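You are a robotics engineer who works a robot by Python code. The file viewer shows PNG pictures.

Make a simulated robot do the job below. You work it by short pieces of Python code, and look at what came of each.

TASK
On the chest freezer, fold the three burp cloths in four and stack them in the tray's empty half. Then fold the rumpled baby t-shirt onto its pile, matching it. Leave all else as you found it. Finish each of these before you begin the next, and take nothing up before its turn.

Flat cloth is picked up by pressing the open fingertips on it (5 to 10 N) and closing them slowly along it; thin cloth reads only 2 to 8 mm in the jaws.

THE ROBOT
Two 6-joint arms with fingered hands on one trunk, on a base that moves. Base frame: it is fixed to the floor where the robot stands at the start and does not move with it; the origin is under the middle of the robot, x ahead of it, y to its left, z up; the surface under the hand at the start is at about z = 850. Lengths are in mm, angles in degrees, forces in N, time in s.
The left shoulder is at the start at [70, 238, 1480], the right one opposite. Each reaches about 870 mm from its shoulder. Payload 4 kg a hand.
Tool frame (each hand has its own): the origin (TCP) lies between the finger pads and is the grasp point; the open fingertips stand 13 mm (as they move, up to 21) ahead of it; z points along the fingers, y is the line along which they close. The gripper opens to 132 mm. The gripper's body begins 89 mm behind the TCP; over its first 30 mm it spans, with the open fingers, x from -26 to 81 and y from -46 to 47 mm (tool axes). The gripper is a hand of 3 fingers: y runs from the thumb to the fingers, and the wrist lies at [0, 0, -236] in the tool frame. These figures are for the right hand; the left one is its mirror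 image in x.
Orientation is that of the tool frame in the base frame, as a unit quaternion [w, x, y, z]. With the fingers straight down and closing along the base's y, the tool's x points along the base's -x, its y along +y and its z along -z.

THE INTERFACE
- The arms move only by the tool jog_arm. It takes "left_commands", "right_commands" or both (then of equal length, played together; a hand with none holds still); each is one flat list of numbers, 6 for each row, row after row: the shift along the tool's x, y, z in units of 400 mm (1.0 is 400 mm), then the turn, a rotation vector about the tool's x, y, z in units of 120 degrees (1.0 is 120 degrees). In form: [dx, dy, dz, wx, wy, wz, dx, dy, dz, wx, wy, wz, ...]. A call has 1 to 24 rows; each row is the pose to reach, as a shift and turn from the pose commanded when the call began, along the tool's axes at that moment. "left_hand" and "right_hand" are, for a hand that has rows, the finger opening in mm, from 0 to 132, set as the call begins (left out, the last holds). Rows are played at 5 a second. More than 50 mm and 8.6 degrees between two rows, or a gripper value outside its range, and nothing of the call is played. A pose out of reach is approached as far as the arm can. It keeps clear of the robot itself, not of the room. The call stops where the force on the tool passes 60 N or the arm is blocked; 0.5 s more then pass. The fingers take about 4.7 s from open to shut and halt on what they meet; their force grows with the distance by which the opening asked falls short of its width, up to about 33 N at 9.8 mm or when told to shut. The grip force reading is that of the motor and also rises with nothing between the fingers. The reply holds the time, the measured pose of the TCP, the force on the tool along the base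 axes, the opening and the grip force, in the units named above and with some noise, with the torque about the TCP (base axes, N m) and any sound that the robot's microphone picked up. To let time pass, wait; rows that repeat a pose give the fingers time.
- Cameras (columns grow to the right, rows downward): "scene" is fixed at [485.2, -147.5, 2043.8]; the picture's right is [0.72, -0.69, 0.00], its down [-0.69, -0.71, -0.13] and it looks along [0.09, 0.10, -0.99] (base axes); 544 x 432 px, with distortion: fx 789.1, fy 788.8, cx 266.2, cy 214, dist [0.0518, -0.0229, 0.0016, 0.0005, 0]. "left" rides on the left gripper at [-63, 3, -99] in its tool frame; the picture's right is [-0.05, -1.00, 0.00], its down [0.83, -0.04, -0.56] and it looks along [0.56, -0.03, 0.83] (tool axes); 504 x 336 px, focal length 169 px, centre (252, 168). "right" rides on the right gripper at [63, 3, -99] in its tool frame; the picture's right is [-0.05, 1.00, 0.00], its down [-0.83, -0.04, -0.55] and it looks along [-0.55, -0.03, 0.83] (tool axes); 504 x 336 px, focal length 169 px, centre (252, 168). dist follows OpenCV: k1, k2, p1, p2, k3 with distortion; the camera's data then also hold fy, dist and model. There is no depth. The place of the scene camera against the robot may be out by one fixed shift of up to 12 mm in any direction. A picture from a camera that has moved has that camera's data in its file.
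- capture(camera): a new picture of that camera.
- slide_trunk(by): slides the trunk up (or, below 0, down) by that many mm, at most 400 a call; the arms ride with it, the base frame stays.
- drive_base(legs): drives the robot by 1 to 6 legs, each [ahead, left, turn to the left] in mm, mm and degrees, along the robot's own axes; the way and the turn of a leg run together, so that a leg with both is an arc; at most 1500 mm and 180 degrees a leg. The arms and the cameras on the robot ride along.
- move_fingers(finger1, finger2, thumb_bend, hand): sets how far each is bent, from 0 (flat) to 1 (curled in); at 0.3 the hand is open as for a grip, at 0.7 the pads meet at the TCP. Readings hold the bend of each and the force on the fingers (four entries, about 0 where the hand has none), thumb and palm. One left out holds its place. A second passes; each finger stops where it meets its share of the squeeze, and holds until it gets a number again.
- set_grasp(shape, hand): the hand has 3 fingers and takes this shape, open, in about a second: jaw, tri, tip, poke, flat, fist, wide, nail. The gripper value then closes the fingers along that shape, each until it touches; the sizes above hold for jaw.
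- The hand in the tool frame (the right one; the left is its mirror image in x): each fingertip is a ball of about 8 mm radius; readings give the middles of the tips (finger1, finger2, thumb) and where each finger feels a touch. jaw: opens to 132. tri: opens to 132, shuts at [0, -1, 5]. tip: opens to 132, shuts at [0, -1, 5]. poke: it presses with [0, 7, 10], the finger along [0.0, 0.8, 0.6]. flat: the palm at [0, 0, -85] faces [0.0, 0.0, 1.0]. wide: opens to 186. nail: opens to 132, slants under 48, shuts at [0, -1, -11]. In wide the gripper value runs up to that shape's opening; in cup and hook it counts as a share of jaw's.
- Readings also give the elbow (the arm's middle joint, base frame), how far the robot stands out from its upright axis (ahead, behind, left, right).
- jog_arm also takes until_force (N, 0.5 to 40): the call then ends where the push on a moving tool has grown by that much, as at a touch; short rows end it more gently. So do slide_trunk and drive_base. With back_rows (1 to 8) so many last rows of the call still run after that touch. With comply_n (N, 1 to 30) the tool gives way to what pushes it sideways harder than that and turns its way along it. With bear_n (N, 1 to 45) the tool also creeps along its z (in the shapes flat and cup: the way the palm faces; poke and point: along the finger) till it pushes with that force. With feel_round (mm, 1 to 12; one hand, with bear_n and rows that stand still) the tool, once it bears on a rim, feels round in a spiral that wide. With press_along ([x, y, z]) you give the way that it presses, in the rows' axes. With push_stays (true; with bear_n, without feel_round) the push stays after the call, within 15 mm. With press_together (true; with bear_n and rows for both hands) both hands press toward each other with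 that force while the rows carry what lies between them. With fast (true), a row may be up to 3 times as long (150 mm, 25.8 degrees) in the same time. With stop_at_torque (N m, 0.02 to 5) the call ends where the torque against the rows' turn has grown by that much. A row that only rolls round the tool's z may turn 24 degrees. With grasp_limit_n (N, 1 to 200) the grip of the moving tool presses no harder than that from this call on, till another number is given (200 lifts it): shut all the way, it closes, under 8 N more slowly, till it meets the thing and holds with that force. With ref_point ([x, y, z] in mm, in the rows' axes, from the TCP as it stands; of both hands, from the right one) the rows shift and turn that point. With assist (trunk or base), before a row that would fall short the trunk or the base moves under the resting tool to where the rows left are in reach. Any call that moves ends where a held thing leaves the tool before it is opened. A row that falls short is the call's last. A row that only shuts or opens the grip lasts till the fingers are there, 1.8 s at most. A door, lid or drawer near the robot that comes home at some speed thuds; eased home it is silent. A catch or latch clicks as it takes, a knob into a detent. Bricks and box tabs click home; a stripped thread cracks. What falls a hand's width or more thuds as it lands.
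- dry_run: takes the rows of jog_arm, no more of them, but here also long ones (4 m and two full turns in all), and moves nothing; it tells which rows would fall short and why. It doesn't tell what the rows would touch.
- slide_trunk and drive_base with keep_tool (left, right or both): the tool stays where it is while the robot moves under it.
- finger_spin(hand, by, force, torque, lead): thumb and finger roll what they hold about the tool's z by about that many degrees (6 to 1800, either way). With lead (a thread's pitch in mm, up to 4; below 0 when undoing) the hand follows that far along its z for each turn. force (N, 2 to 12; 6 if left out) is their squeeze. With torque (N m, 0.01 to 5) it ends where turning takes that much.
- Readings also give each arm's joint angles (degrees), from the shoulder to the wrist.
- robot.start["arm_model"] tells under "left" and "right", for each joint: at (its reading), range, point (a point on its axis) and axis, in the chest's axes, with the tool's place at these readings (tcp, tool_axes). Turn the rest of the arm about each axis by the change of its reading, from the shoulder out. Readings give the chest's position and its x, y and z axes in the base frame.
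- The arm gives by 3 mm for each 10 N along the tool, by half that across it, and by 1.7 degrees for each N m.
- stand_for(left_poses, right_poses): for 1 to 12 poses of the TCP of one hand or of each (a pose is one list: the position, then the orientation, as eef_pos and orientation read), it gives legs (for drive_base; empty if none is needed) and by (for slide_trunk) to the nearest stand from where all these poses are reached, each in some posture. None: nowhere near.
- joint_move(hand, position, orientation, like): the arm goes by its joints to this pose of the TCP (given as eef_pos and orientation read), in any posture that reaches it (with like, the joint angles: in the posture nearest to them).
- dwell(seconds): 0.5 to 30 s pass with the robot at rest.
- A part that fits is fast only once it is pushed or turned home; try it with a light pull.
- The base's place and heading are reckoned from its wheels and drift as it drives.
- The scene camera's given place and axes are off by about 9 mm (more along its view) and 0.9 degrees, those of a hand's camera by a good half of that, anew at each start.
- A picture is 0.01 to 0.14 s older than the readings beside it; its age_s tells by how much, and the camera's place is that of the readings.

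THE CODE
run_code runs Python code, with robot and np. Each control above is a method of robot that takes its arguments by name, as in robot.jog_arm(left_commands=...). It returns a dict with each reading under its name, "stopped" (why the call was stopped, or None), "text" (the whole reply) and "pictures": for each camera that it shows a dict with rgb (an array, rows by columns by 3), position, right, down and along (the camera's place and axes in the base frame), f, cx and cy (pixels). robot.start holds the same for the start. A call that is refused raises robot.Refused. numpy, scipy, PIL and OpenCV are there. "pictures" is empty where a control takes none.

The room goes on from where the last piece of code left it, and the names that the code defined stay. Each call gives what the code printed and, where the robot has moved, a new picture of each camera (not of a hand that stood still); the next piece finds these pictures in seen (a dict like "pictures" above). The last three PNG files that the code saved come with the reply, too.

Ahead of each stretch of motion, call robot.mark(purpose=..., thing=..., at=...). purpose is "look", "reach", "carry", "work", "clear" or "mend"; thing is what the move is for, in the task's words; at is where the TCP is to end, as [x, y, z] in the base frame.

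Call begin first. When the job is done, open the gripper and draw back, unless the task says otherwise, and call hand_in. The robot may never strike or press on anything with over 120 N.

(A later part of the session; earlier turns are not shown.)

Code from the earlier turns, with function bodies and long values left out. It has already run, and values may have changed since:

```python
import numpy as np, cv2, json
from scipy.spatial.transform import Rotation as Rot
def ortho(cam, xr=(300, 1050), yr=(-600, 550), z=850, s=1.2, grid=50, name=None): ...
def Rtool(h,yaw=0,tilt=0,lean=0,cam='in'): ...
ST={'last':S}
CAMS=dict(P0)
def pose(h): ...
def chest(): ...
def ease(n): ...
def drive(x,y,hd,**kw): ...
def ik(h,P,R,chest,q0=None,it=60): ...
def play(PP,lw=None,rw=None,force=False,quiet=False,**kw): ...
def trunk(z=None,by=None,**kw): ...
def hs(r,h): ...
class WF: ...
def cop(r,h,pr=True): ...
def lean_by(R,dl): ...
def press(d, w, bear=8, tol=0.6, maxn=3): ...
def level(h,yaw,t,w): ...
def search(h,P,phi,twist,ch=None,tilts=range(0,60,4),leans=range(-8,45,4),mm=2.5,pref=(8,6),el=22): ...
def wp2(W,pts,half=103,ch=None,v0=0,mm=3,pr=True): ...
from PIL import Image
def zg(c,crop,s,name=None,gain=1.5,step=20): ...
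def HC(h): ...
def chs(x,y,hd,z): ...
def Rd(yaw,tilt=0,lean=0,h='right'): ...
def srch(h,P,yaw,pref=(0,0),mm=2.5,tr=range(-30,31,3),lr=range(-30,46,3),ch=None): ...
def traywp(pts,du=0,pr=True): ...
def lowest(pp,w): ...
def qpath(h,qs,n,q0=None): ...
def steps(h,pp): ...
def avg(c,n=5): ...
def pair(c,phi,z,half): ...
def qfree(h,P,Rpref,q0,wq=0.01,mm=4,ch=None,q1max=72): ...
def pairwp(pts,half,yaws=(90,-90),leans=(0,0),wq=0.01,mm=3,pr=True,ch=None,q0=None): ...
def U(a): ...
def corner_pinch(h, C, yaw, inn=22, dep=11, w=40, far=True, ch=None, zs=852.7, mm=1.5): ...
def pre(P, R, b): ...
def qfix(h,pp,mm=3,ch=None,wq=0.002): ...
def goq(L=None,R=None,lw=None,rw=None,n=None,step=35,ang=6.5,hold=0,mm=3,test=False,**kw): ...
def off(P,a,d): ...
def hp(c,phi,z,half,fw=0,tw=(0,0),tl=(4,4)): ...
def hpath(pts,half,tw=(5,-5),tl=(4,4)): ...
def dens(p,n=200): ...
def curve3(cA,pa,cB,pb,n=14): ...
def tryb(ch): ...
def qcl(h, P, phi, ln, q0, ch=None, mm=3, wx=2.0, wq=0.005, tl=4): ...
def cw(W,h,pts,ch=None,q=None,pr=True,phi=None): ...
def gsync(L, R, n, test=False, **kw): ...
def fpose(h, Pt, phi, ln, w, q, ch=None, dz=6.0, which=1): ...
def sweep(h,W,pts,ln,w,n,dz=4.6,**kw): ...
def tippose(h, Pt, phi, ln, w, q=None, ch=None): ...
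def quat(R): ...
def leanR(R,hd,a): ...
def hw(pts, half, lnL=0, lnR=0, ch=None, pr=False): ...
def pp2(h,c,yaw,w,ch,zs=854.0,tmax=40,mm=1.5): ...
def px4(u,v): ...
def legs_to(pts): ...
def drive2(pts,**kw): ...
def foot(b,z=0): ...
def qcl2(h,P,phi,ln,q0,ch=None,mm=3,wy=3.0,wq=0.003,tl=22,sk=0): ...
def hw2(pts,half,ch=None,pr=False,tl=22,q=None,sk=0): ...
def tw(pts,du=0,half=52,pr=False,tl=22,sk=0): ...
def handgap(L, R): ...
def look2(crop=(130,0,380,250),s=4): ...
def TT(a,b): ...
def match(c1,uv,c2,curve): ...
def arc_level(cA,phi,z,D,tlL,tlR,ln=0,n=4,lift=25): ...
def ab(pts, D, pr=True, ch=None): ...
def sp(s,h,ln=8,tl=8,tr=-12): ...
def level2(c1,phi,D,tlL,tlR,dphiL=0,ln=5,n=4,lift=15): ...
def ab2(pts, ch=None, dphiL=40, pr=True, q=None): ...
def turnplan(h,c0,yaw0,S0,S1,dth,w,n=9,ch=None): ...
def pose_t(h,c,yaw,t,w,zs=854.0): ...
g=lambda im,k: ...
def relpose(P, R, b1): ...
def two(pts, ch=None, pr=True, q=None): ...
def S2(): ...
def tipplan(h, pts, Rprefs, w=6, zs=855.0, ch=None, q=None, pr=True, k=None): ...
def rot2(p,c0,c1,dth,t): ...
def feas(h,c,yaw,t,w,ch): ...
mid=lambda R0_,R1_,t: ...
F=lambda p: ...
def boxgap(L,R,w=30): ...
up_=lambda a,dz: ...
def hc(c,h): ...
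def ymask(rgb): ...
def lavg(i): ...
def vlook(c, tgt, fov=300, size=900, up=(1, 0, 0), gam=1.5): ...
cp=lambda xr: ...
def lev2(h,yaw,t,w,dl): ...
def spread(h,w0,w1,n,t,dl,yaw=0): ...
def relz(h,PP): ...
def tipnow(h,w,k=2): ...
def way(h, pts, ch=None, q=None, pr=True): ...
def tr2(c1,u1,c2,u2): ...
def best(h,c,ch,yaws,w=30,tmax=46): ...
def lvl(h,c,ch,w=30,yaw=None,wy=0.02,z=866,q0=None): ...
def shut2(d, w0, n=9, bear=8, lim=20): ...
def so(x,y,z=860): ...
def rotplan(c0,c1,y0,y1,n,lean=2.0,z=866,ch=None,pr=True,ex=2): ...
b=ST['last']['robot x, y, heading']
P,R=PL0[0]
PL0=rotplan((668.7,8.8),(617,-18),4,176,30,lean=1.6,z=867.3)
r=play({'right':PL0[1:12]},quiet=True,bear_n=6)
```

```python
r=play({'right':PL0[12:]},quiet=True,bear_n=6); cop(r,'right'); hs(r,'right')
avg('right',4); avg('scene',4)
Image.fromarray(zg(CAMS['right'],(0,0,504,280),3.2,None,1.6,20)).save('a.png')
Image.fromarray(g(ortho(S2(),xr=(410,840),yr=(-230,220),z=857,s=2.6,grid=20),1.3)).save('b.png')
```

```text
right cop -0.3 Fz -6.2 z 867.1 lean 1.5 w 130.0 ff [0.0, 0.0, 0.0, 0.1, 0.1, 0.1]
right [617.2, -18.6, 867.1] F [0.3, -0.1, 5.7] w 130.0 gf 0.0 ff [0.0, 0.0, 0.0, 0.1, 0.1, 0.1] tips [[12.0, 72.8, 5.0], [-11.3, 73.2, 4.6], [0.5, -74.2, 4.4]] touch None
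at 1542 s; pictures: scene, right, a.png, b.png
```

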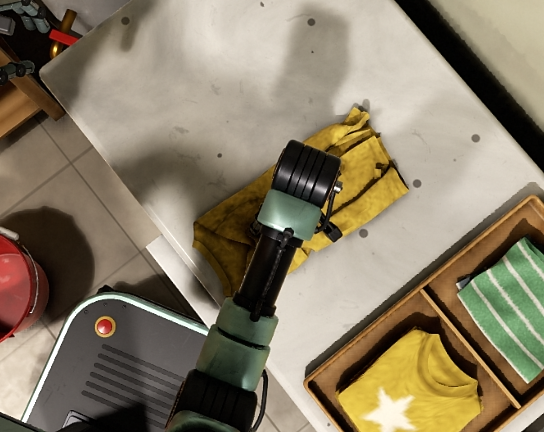

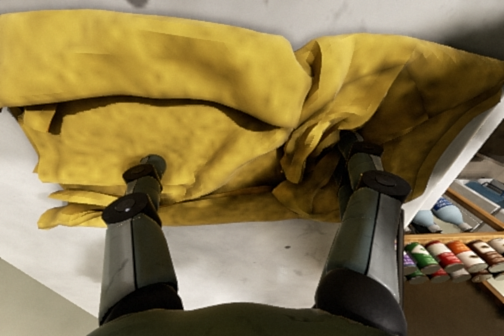

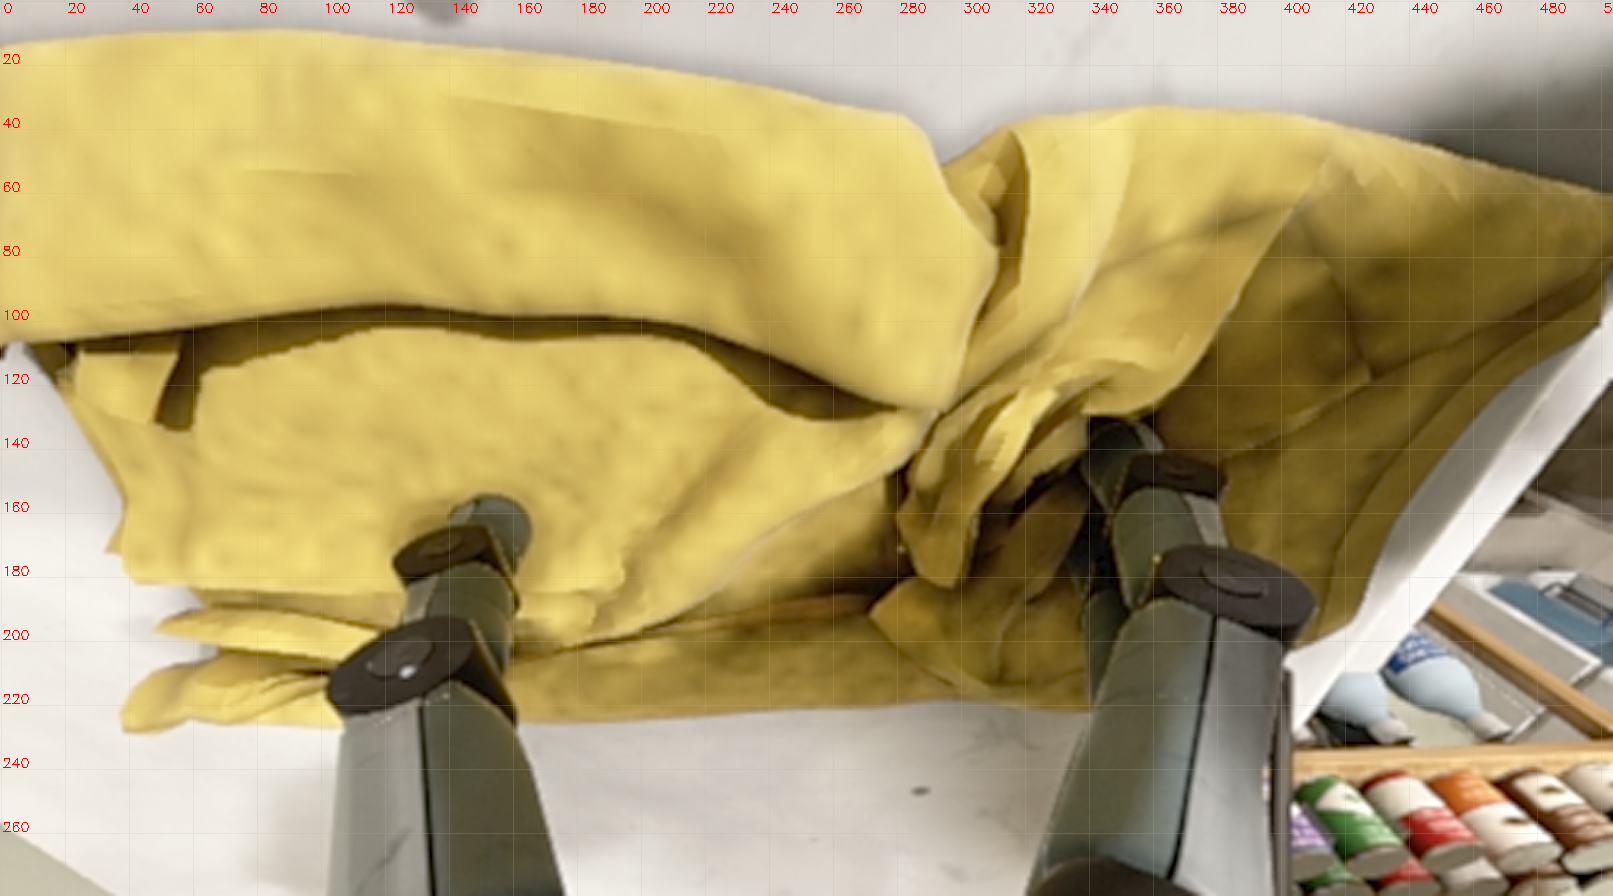

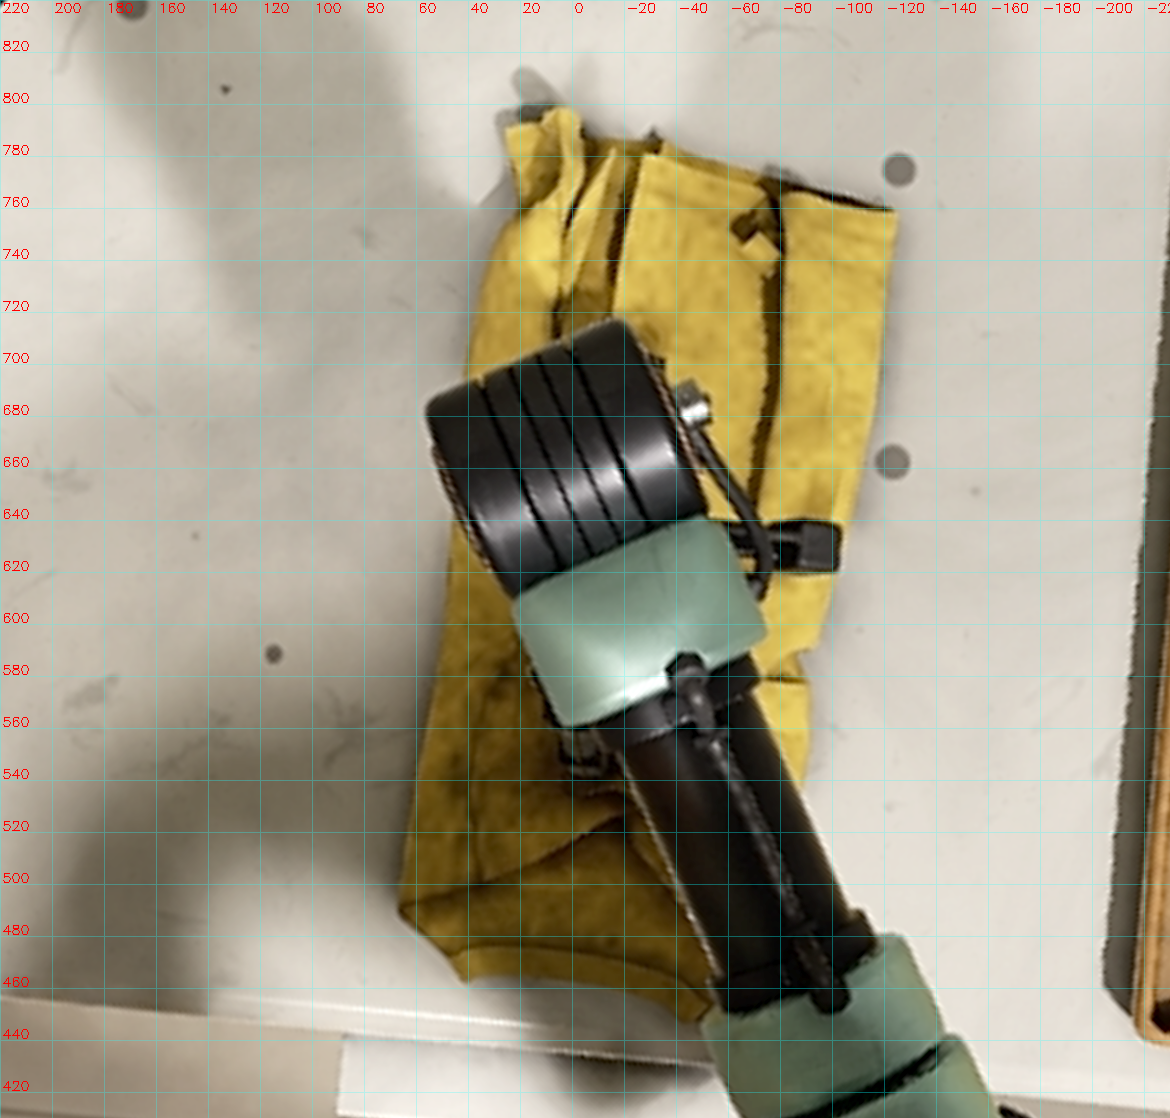

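```python
P,R=pose('right')
robot.mark(purpose='clear',thing='baby t-shirt',at=[617.,-18.,950.])
r=play({'right':[(P+[0,0,8],R),(P+[0,0,22],R),(P+[0,0,42],R)]},quiet=True)
robot.mark(purpose='reach',thing='baby t-shirt: the corners of its hem',at=[742.,-92.,915.])
Rw=way('right',[((630,-10,950),130,0,0),((650,10,975),60,0,0),((665,50,985),15,18,8)],pr=False)
Lw=way('left',[((540,370,1020),20,22,10),((580,368,1000),18,20,10),((600,365,990),15,20,10)],pr=False)
r=goq(Lw,Rw,lw=34,rw=34,step=30,ang=7.6,quiet=True)
r=drive(106,-22,-2.5); r=trunk(1320)
avg('scene',6); avg('left',6); avg('right',6)
Image.fromarray(g(ortho(S2(),xr=(420,830),yr=(-200,160),z=860,s=3,grid=20),1.3)).save('b.png')
Image.fromarray(np.hstack([zg(CAMS['left'],(80,0,400,170),3,None,1.5,20),zg(CAMS['right'],(100,0,420,170),3,None,1.7,20)])).save('a.png')
```

```text
t 1550.1 stopped None
  left [730.9, 118.2, 990.0] F [-0.3, -0.4, 0.6] w 33.4 gf 0.0 q [35.4, 1.2, 0.0, 72.7, 22.6, -100.3, -4.9]
  right [654.9, -194.7, 984.6] F [-0.5, 0.2, -1.1] w 33.2 gf 0.1 q [21.4, -3.0, 0.0, 94.6, 14.1, -105.2, 12.7]
[107.9, -22.7, -2.1] [110.1, -22.0, 1384.9]
chest [110.1, -22.6, 1319.6] None
at 1551 s; pictures: scene, right, left, b.png, a.png
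```

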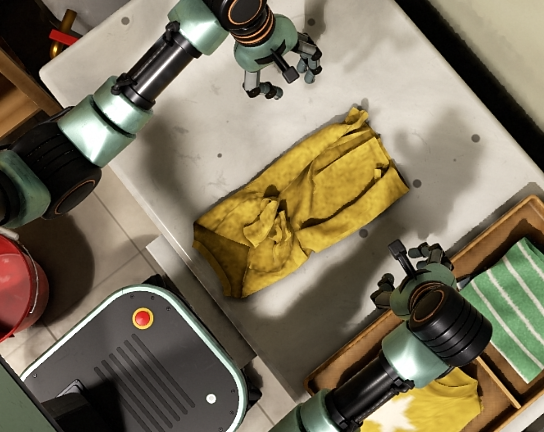

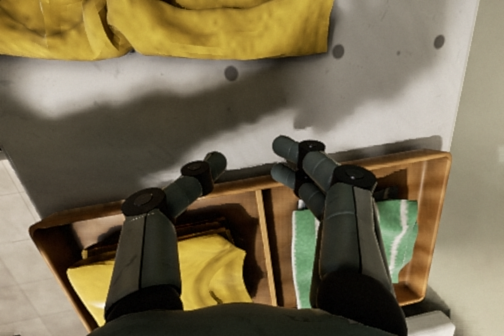

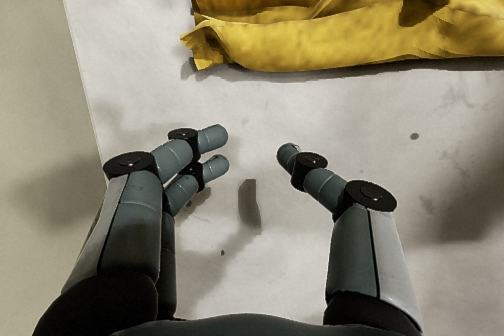

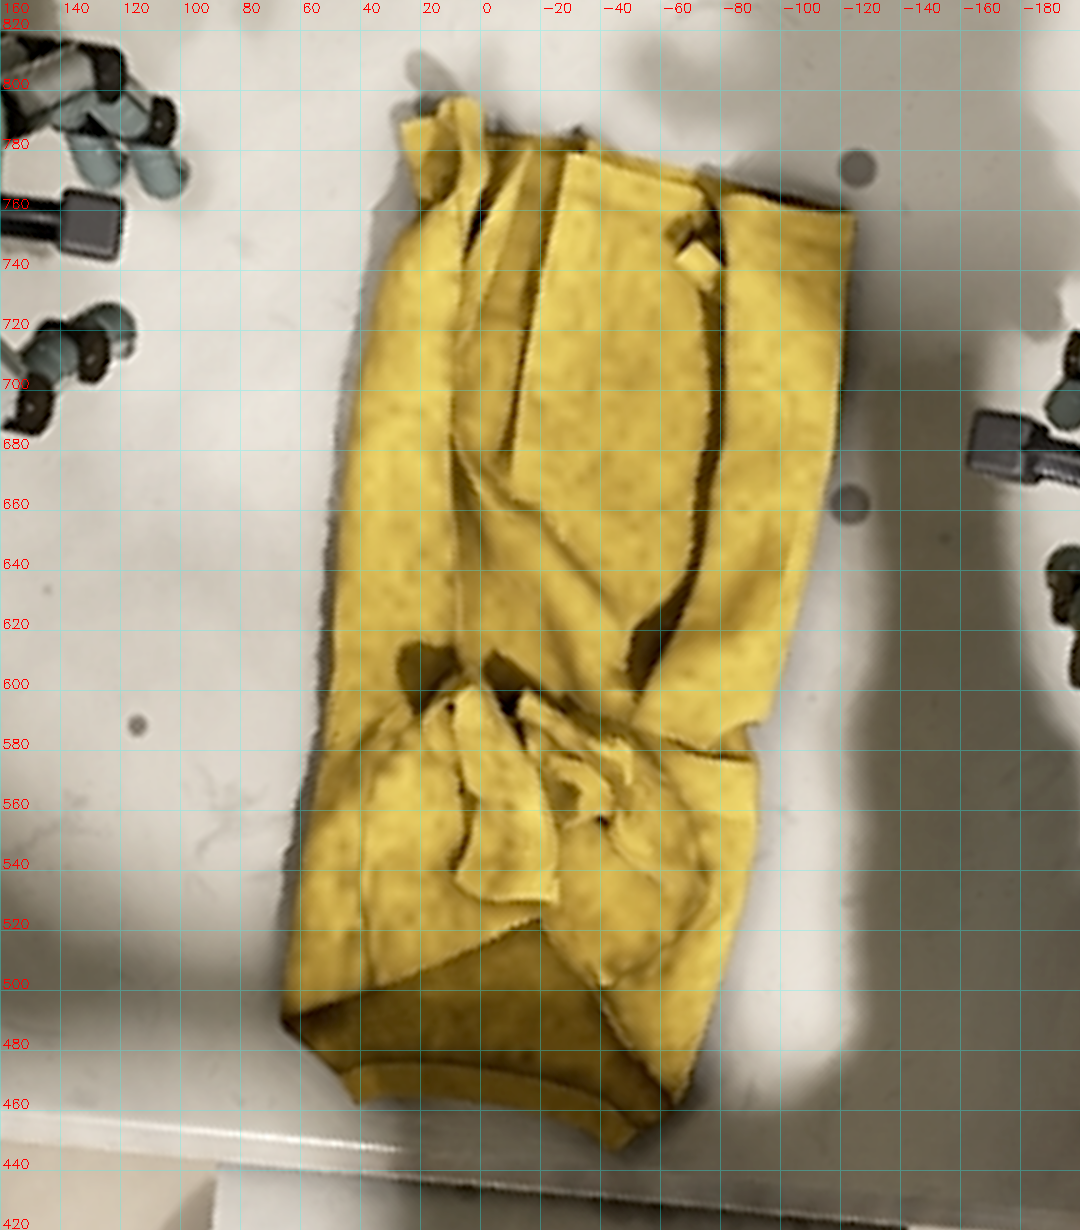

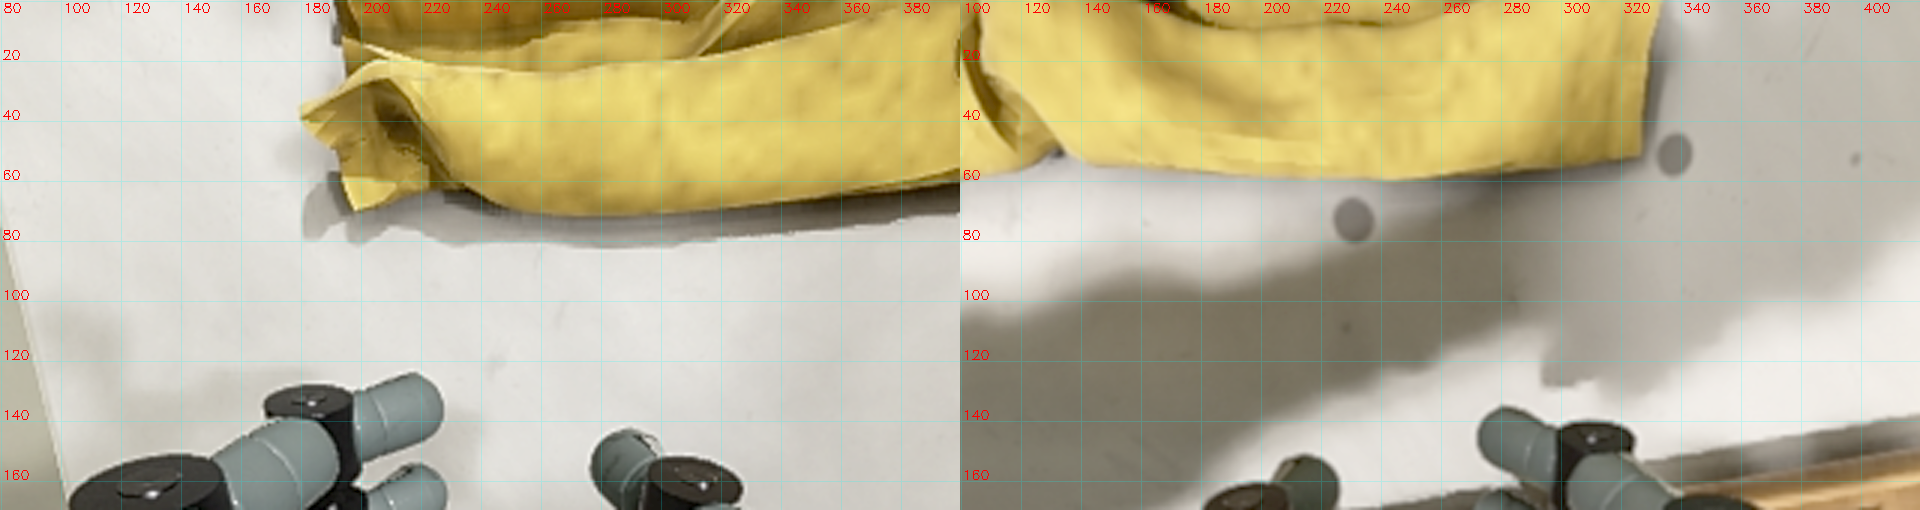

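```python
ch=chest(); W=32
print(lvl('left',(760,12),ch,W,yaw=-8,wy=0.1),lvl('right',(739,-96),ch,W,yaw=-8,wy=0.1))
for yw in (-8,0,8): print(yw,[(lambda a:a and a[2])(pp2(h,c,yw,W,ch,zs=856,tmax=44)) for h,c in (('left',(760,12)),('right',(739,-96)))])
```

```text
(9, -4) (10, -1)
-8 [12, 8]
0 [8, 4]
8 [6, 4]
at 1551 s; pictures: none, as the robot has not moved
```

```python
A=pose_t('left',(759,12),-6,20,W,zs=857); B=pose_t('right',(738,-96),-8,20,W,zs=857)
print(handgap(A,B),feas('left',(759,12),-6,20,W,ch),feas('right',(738,-96),-8,20,W,ch))
r=goq([(A[0]+[-5,40,55],A[1]),(A[0]+[0,22,36],A[1])],[(B[0]+[-10,-30,55],B[1]),(B[0]+[0,-6,36],B[1])],lw=W,rw=W,step=20,quiet=True)
avg('left',6); avg('right',6)
Image.fromarray(np.hstack([g(ortho(HC(h),xr=(680,820),yr=yr,z=860,s=6.5,grid=10),1.6) for h,yr in (('left',(-60,70)),('right',(-150,-20)))])).save('a.png')
```

```text
21.115581354619746 (7.9, 35) (3.6, 51)
at 1553 s; pictures: scene, right, left, a.png
```

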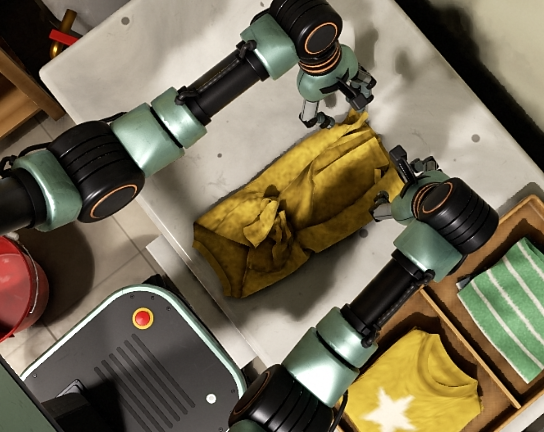

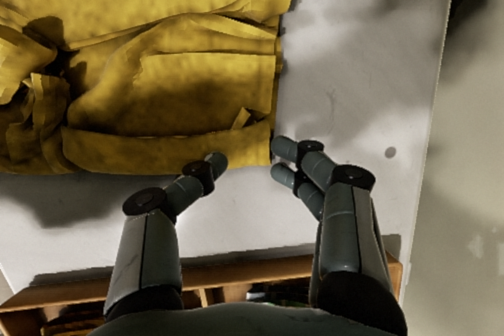

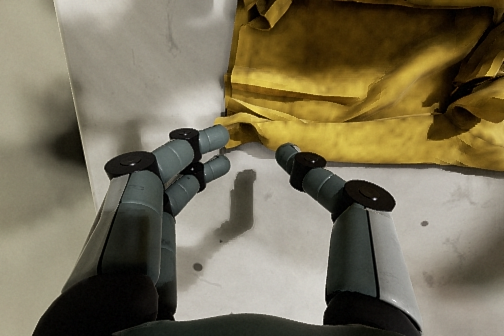

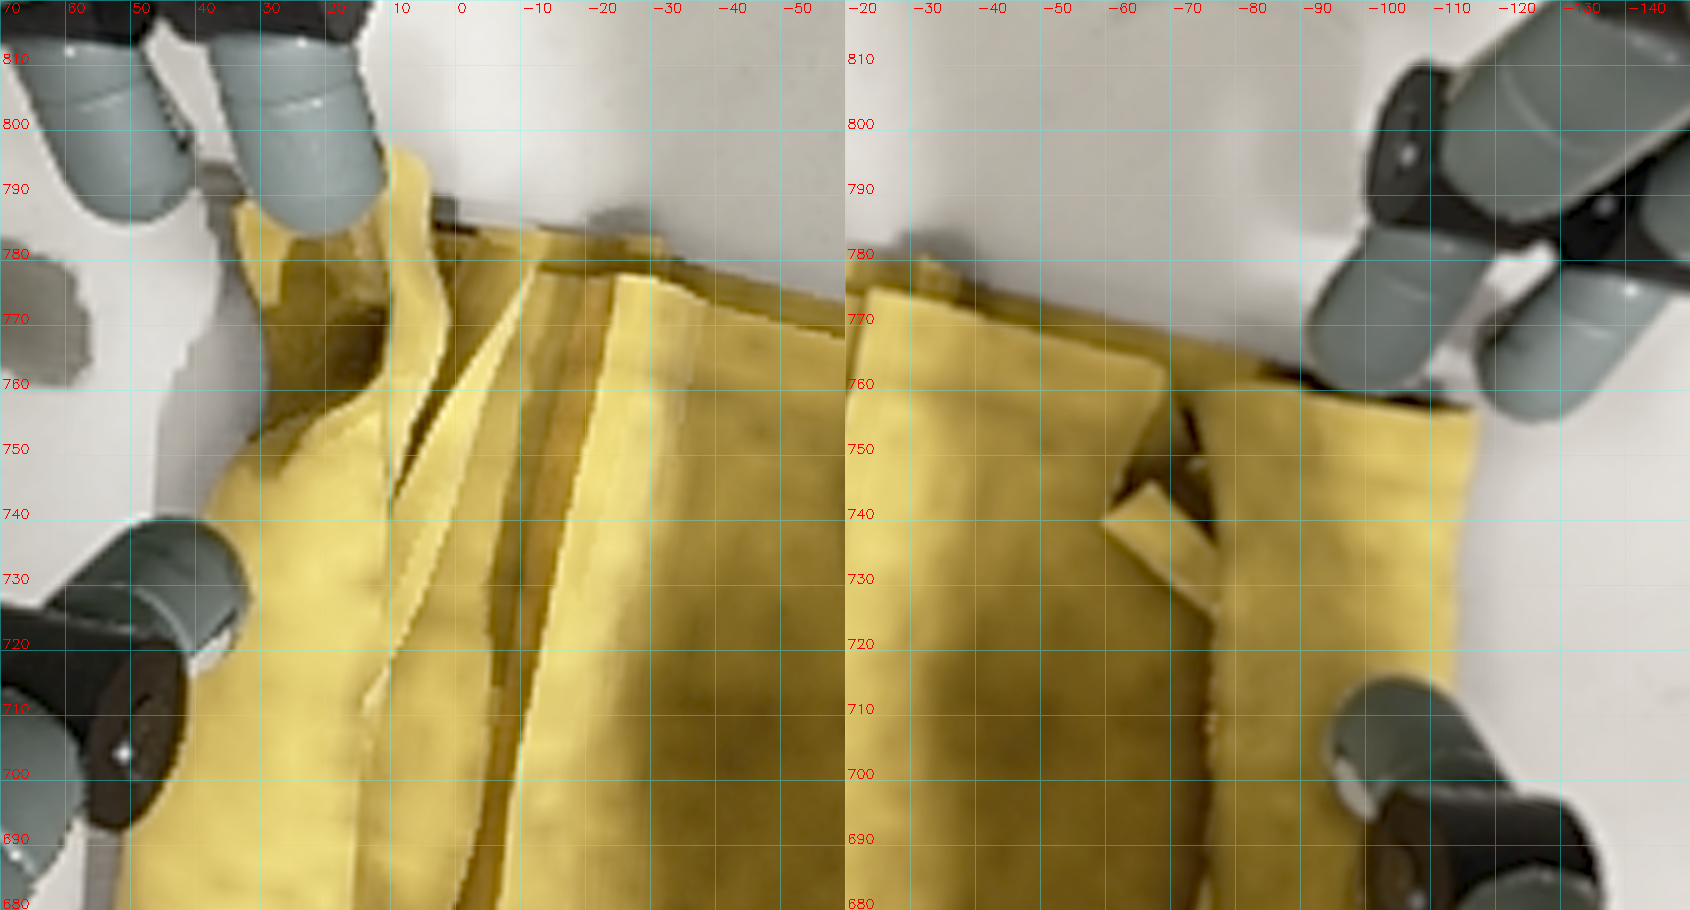

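```python
A=pose_t('left',(760,14),-6,20,W,zs=857); B=pose_t('right',(735,-93),-8,20,W,zs=857); print(handgap(A,B))
r=goq([(A[0]+[0,15,20],A[1]),(A[0]+[0,1,9],A[1])],[(B[0]+[0,-2,20],B[1]),(B[0]+[0,0,9],B[1])],n=5,quiet=True)
ys=press({'left':A,'right':B},W,bear=8)
look2((130,40,380,240),4)
```

```text
19.92739019374647
   left cop -27.6 Fz -7.9 z 868.5 lean 4.4 w 32.1 ff [0.1, 0.0, 0.0, 0.0, 0.0, 0.0]
   right cop -16.9 Fz -9.7 z 869.2 lean 3.7 w 32.7 ff [0.0, 0.1, 0.0, 0.1, 0.0, 0.1]
   left cop 1.8 Fz -7.3 z 868.4 lean 3.1 w 31.7 ff [0.0, 0.0, 0.0, 0.0, 0.0, 0.0]
   right cop -8.5 Fz -7.8 z 869.6 lean 2.8 w 31.2 ff [0.0, 0.0, 0.0, 0.0, 0.0, 0.0]
at 1559 s; pictures: scene, right, left, a.png
```

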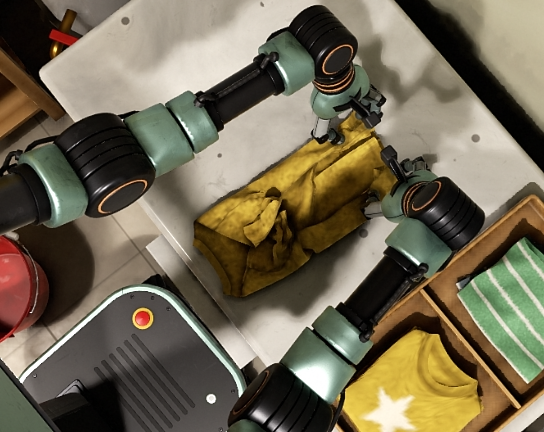

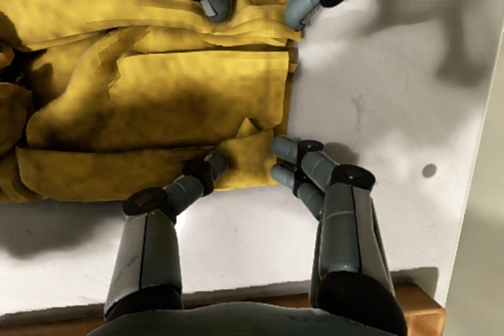

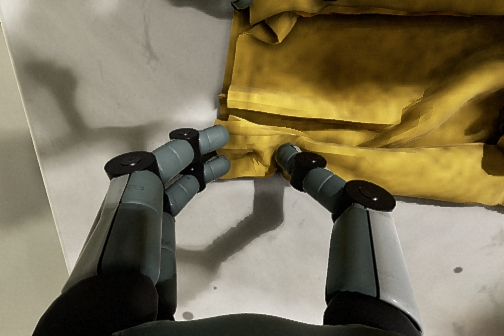

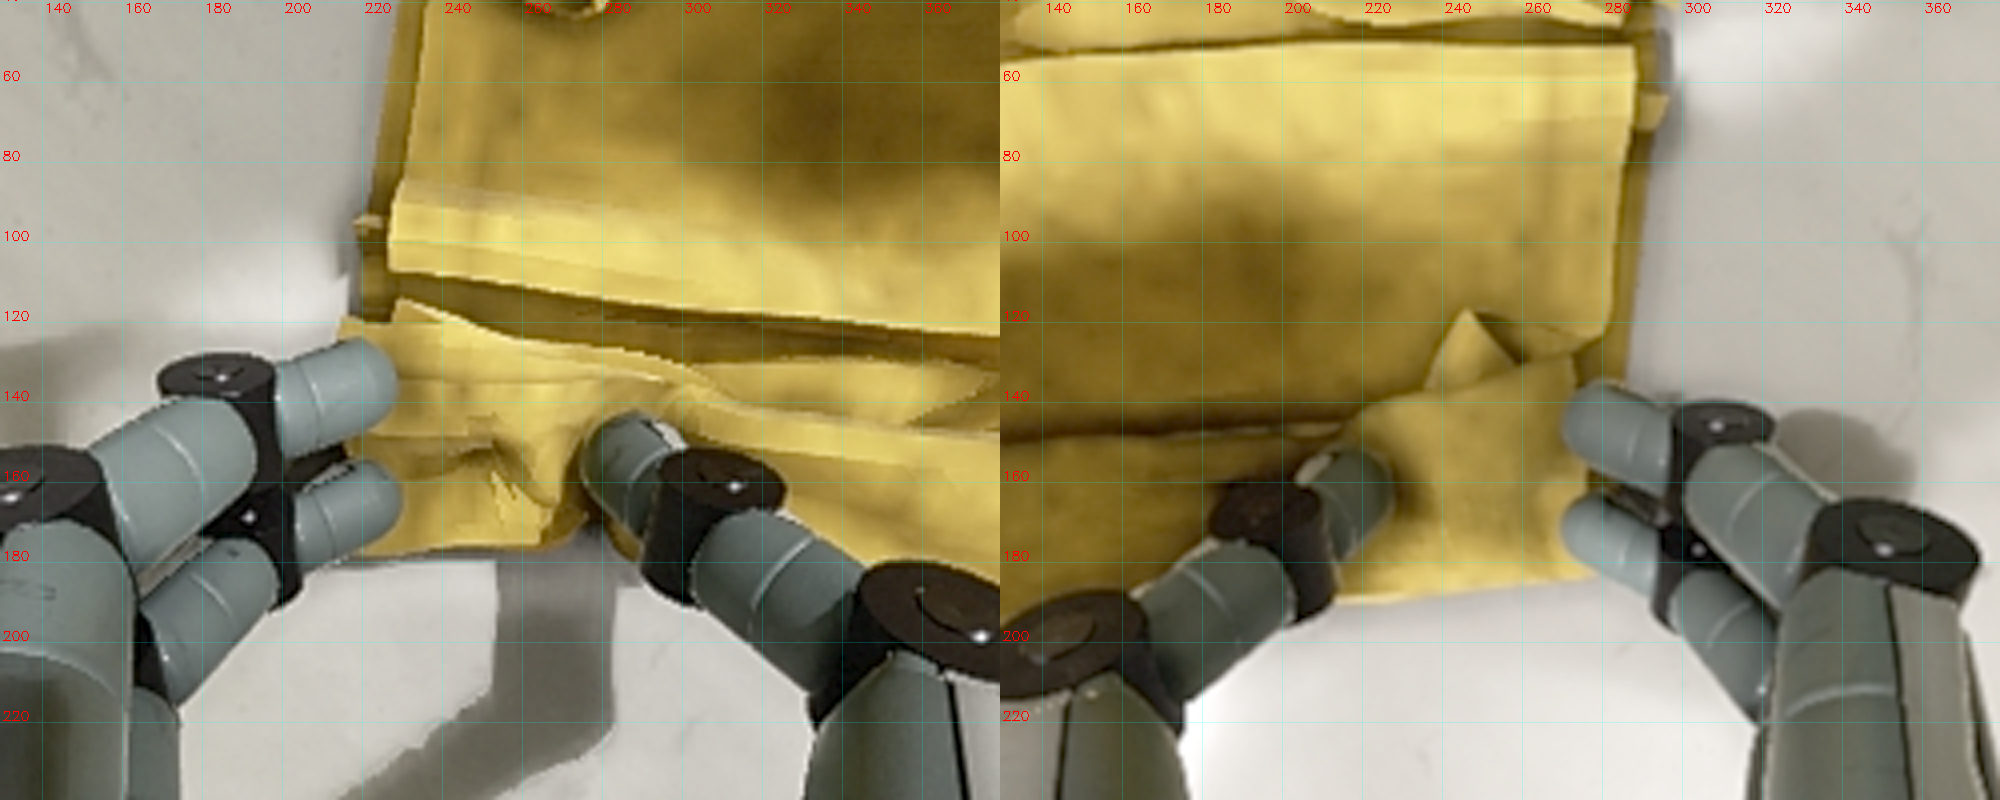

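```python
print(pose('left'),pose('right'),chest())
```

```text
(array([761.4,  11.7, 868.4]), array([[ 0.1159113 ,  0.99314008,  0.01540635],
       [ 0.93379266, -0.10367215, -0.34246657],
       [-0.33852007,  0.05408208, -0.93940369]])) (array([736.6, -90.9, 869.6]), array([[ 0.11389102,  0.98911924,  0.09312338],
       [ 0.93170179, -0.13887817,  0.33562574],
       [ 0.34490668,  0.04853847, -0.93738114]])) (108.3, -22.6, 1319.7, -2.1)
at 1559 s; pictures: none, as the robot has not moved
```

```python
import PIL.Image as Image
for c in ['scene','left','right']: avg(c,3)
im=CAMS['scene']['rgb']
Image.fromarray(np.clip(im,0,255).astype('uint8')).resize((1088,864),Image.LANCZOS).save('a.png')
a=np.hstack([np.clip(CAMS[c]['rgb'],0,255).astype('uint8') for c in ['left','right']])
Image.fromarray(a).resize((a.shape[1]*3//2,a.shape[0]*3//2),Image.LANCZOS).save('b.png')
```

```text
at 1559 s; pictures: a.png, b.png
```

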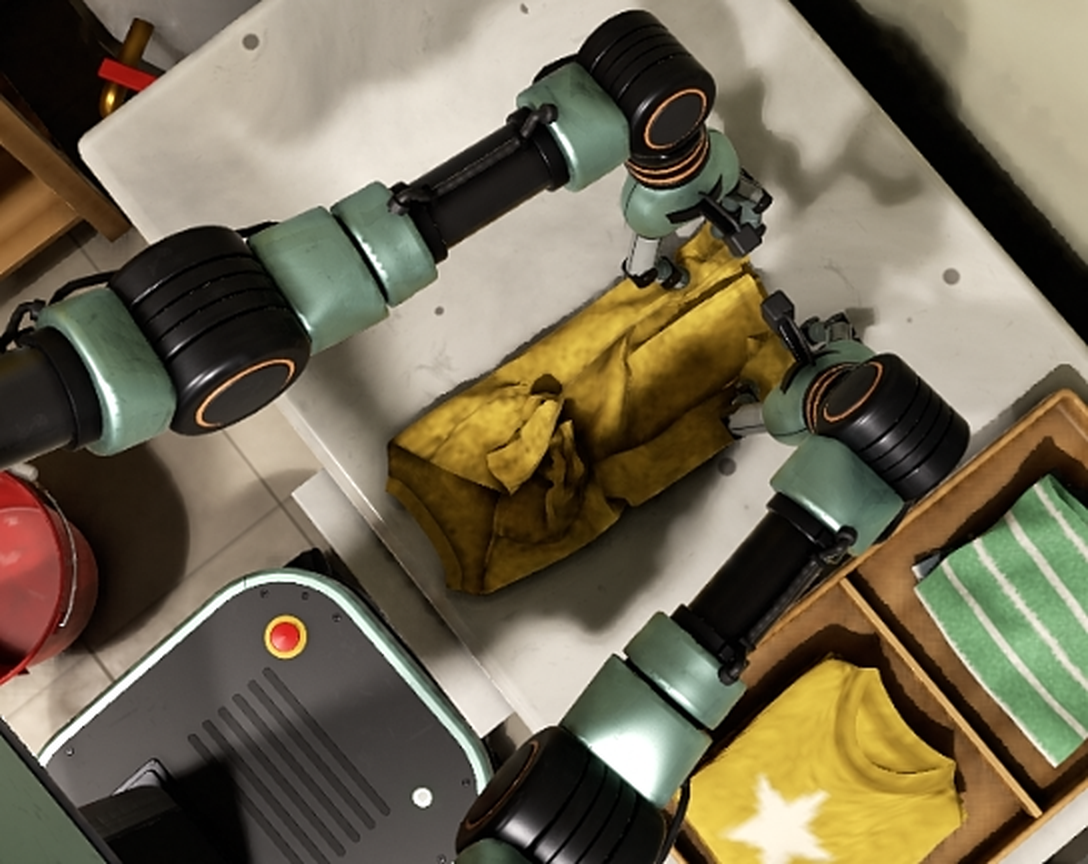

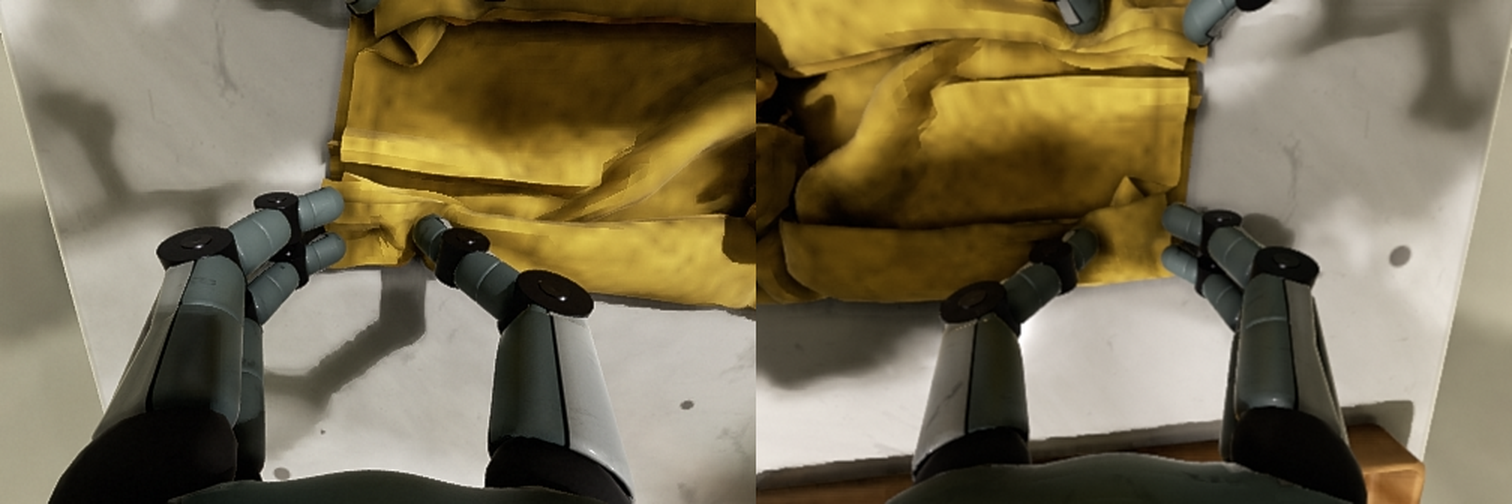

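```python
robot.mark(purpose='work',thing="baby t-shirt: pinch the hem's corners and fold it up over the shoulders",at=[500,45,905])
r=shut2({'left':(-5,0),'right':(-5,0)},32)
A=pose('left');B=pose('right')
PP={'left':[up_(A,8*i) for i in range(1,5)],'right':[up_(B,8*i) for i in range(1,5)]}
r=play(PP,force=True)
for c in ['scene','left','right']: avg(c,3)
def show():
    im=CAMS['scene']['rgb']
    Image.fromarray(np.clip(im,0,255).astype('uint8')).resize((1088,864),Image.LANCZOS).save('a.png')
    a=np.hstack([np.clip(CAMS[c]['rgb'],0,255).astype('uint8') for c in ['left','right']])
    Image.fromarray(a).resize((a.shape[1]*3//2,a.shape[0]*3//2),Image.LANCZOS).save('b.png')
show()
```

```text
left [757.9, 11.0, 867.9] F [1.8, -0.1, 8.8] w 0.0 gf 19.6 ff [0.0, 0.0, 0.0, 0.0, 0.0, 0.1] tips [[-12.4, 6.3, 6.3], [12.6, 6.0, 4.6], [0.0, -7.6, 4.0]] touch None
right [732.8, -89.5, 869.3] F [1.9, -0.7, 8.1] w 0.4 gf 19.7 ff [0.1, 0.1, 0.0, 0.1, 0.1, 0.0] tips [[11.4, 5.8, 6.4], [-11.6, 11.4, 4.3], [0.1, -8.7, 4.7]] touch None
NOTE ["left joints allow a turn about the tool's z of: [170.0, -170.0]", "right joints allow a turn about the tool's z of: [150.0, -180.0]"]
t 1564.0 stopped None
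  left [755.8, 11.7, 894.2] F [0.3, -0.2, 0.6] w 0.0 gf 20.0 q [48.0, -10.2, 0.0, 44.8, 12.7, -88.8, 3.1]
  right [731.4, -89.5, 895.0] F [0.0, -0.1, -1.4] w 0.4 gf 20.1 q [39.3, -12.9, 0.0, 59.4, 8.9, -91.9, 14.1]
at 1564 s; pictures: scene, right, left, a.png, b.png
```

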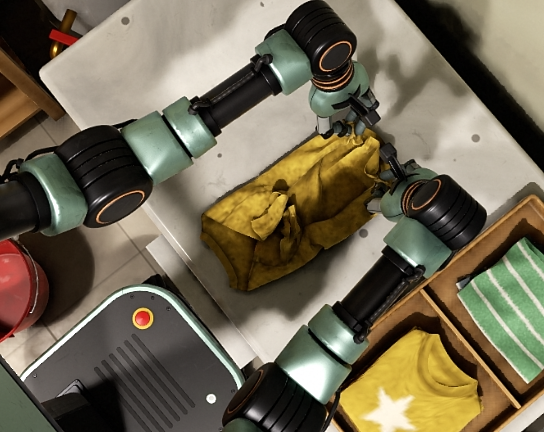

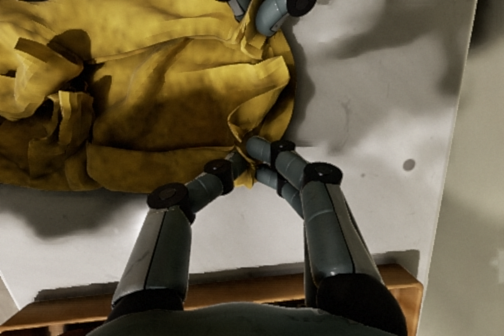

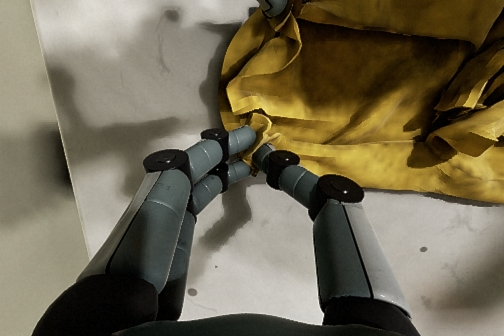

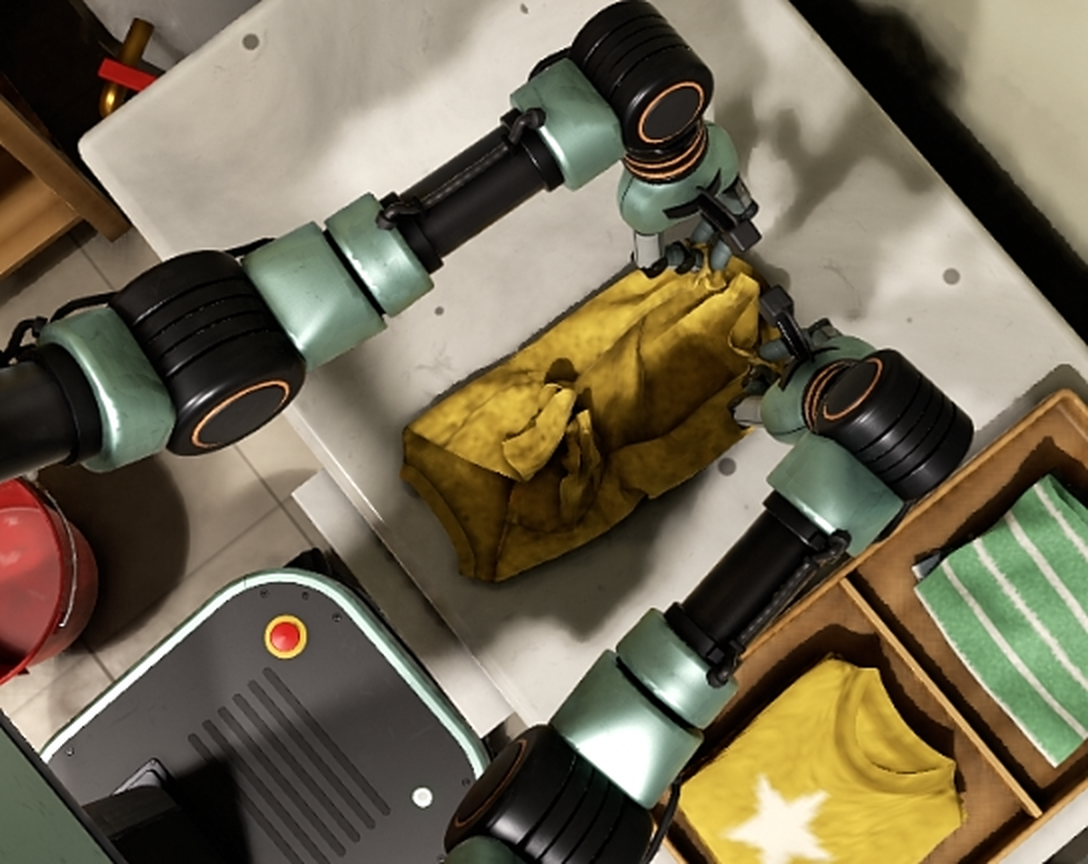

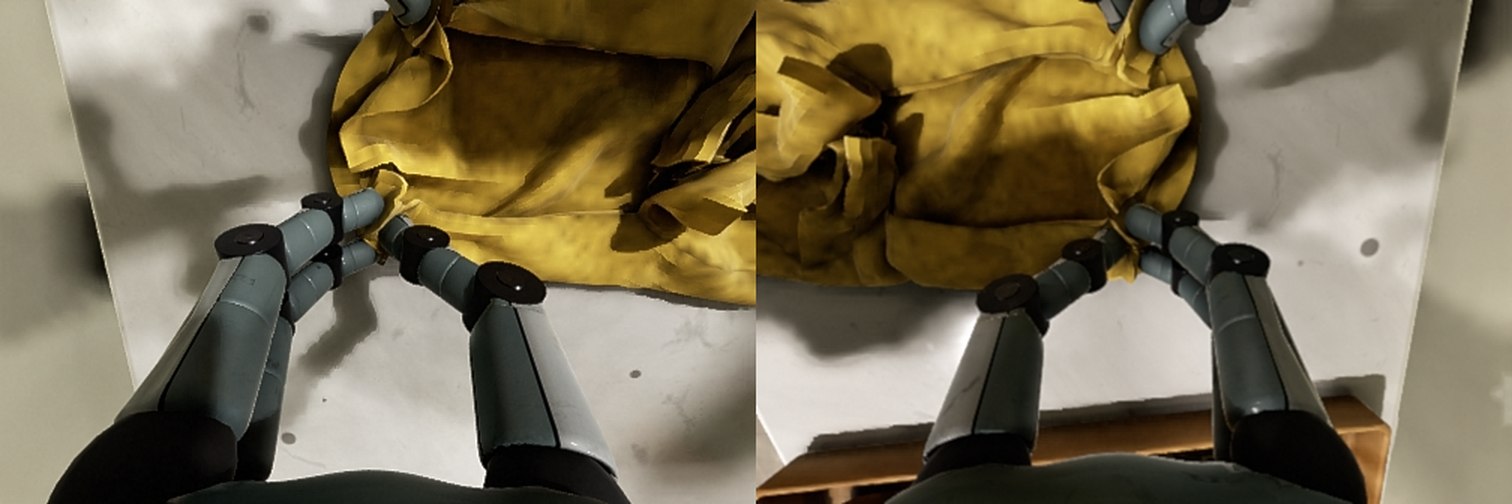

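```python
avg('scene',5)
im=ortho(S2(),(400,830),(-200,160),z=856,s=2.5,grid=50)
Image.fromarray(g(im,0.7)).save('a.png')
```

```text
at 1564 s; pictures: a.png
```

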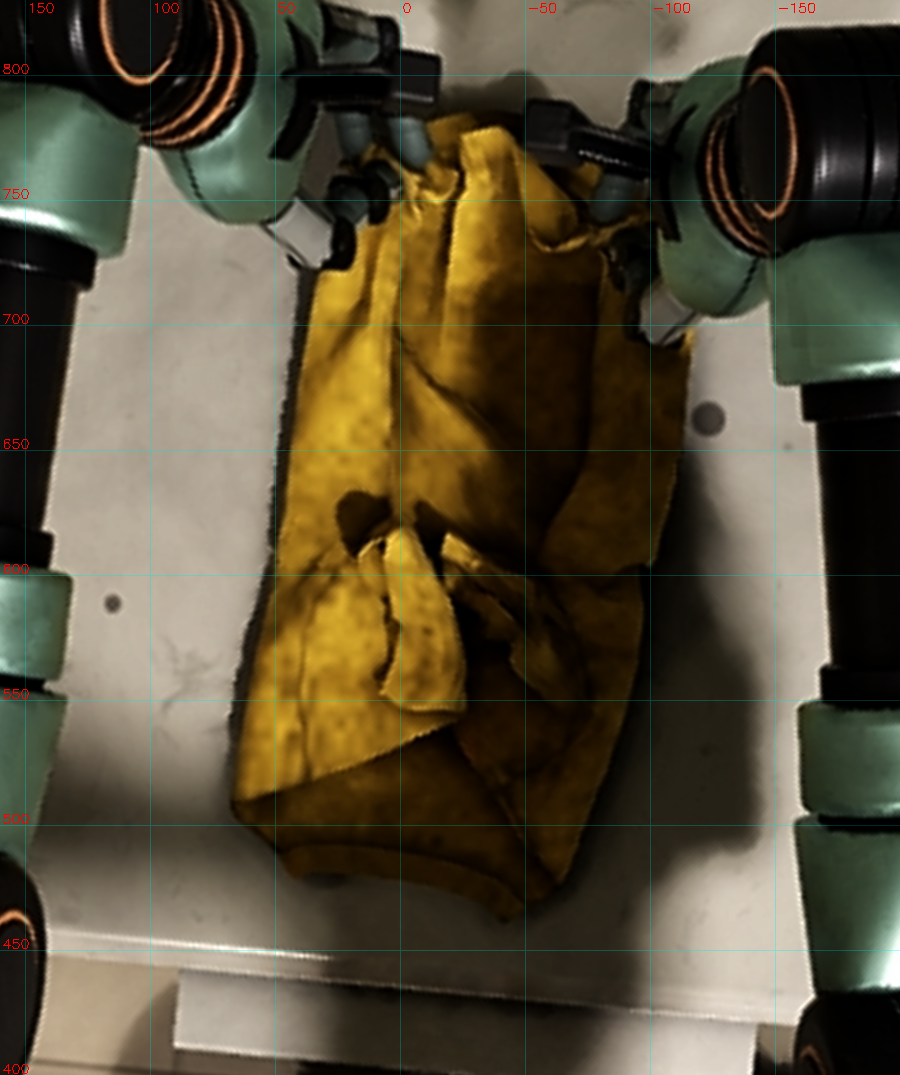

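```python
SF=WF((470,2),-8.5)
print(SF.inv(pose('left')[0]),SF.inv(pose('right')[0]))
pts=[(SF.p(v,0,0),-12.5,851+z,D,ln,22,22) for v,z,D,ln in [(252,76,110,10),(215,102,114,20),(175,110,116,30),(125,94,116,42),(85,64,116,52),(62,42,116,55)]]
for ch in [chest(),chs(0,-20,-6,1320),chs(0,-20,-6,1400)]:
    print(ch); L,R=two(pts,ch=ch); print([round(handgap(a,b)) for a,b in zip(L,R)])
```

```text
[281.22698246  51.83738358 894.2       ] [272.0533078  -51.85757143 895.        ]
(110.7, -22.6, 1319.6, -2.1)
Traceback (most recent call last):
  File "code587", line 5, in <module>
    print(ch); L,R=two(pts,ch=ch); print([round(handgap(a,b)) for a,b in zip(L,R)])
                   ~~~^^^^^^^^^^^
  File "code399", line 6, in two
    ql,p,r_=qcl2('left',A,phi,ln,ql,ch,tl=tl); qr,p2,r2=qcl2('right',B_,phi,ln,qr,ch,tl=tr); L.append((A,r_)); R.append((B_,r2))
            ~~~~^^^^^^^^^^^^^^^^^^^^^^^^^^^^^
  File "code282", line 2, in qcl2
    ch=ch or chest(); idx=[0,1,3,4,5,6]; q0=np.array(q0,float); Rp=Rw(h,phi,tl,ln,0); s=1 if h=='left' else -1
                                                                   ~~^^^^^^^^^^^^^^^
TypeError: 'list' object is not callable
at 1564 s; pictures: none, as the robot has not moved
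```

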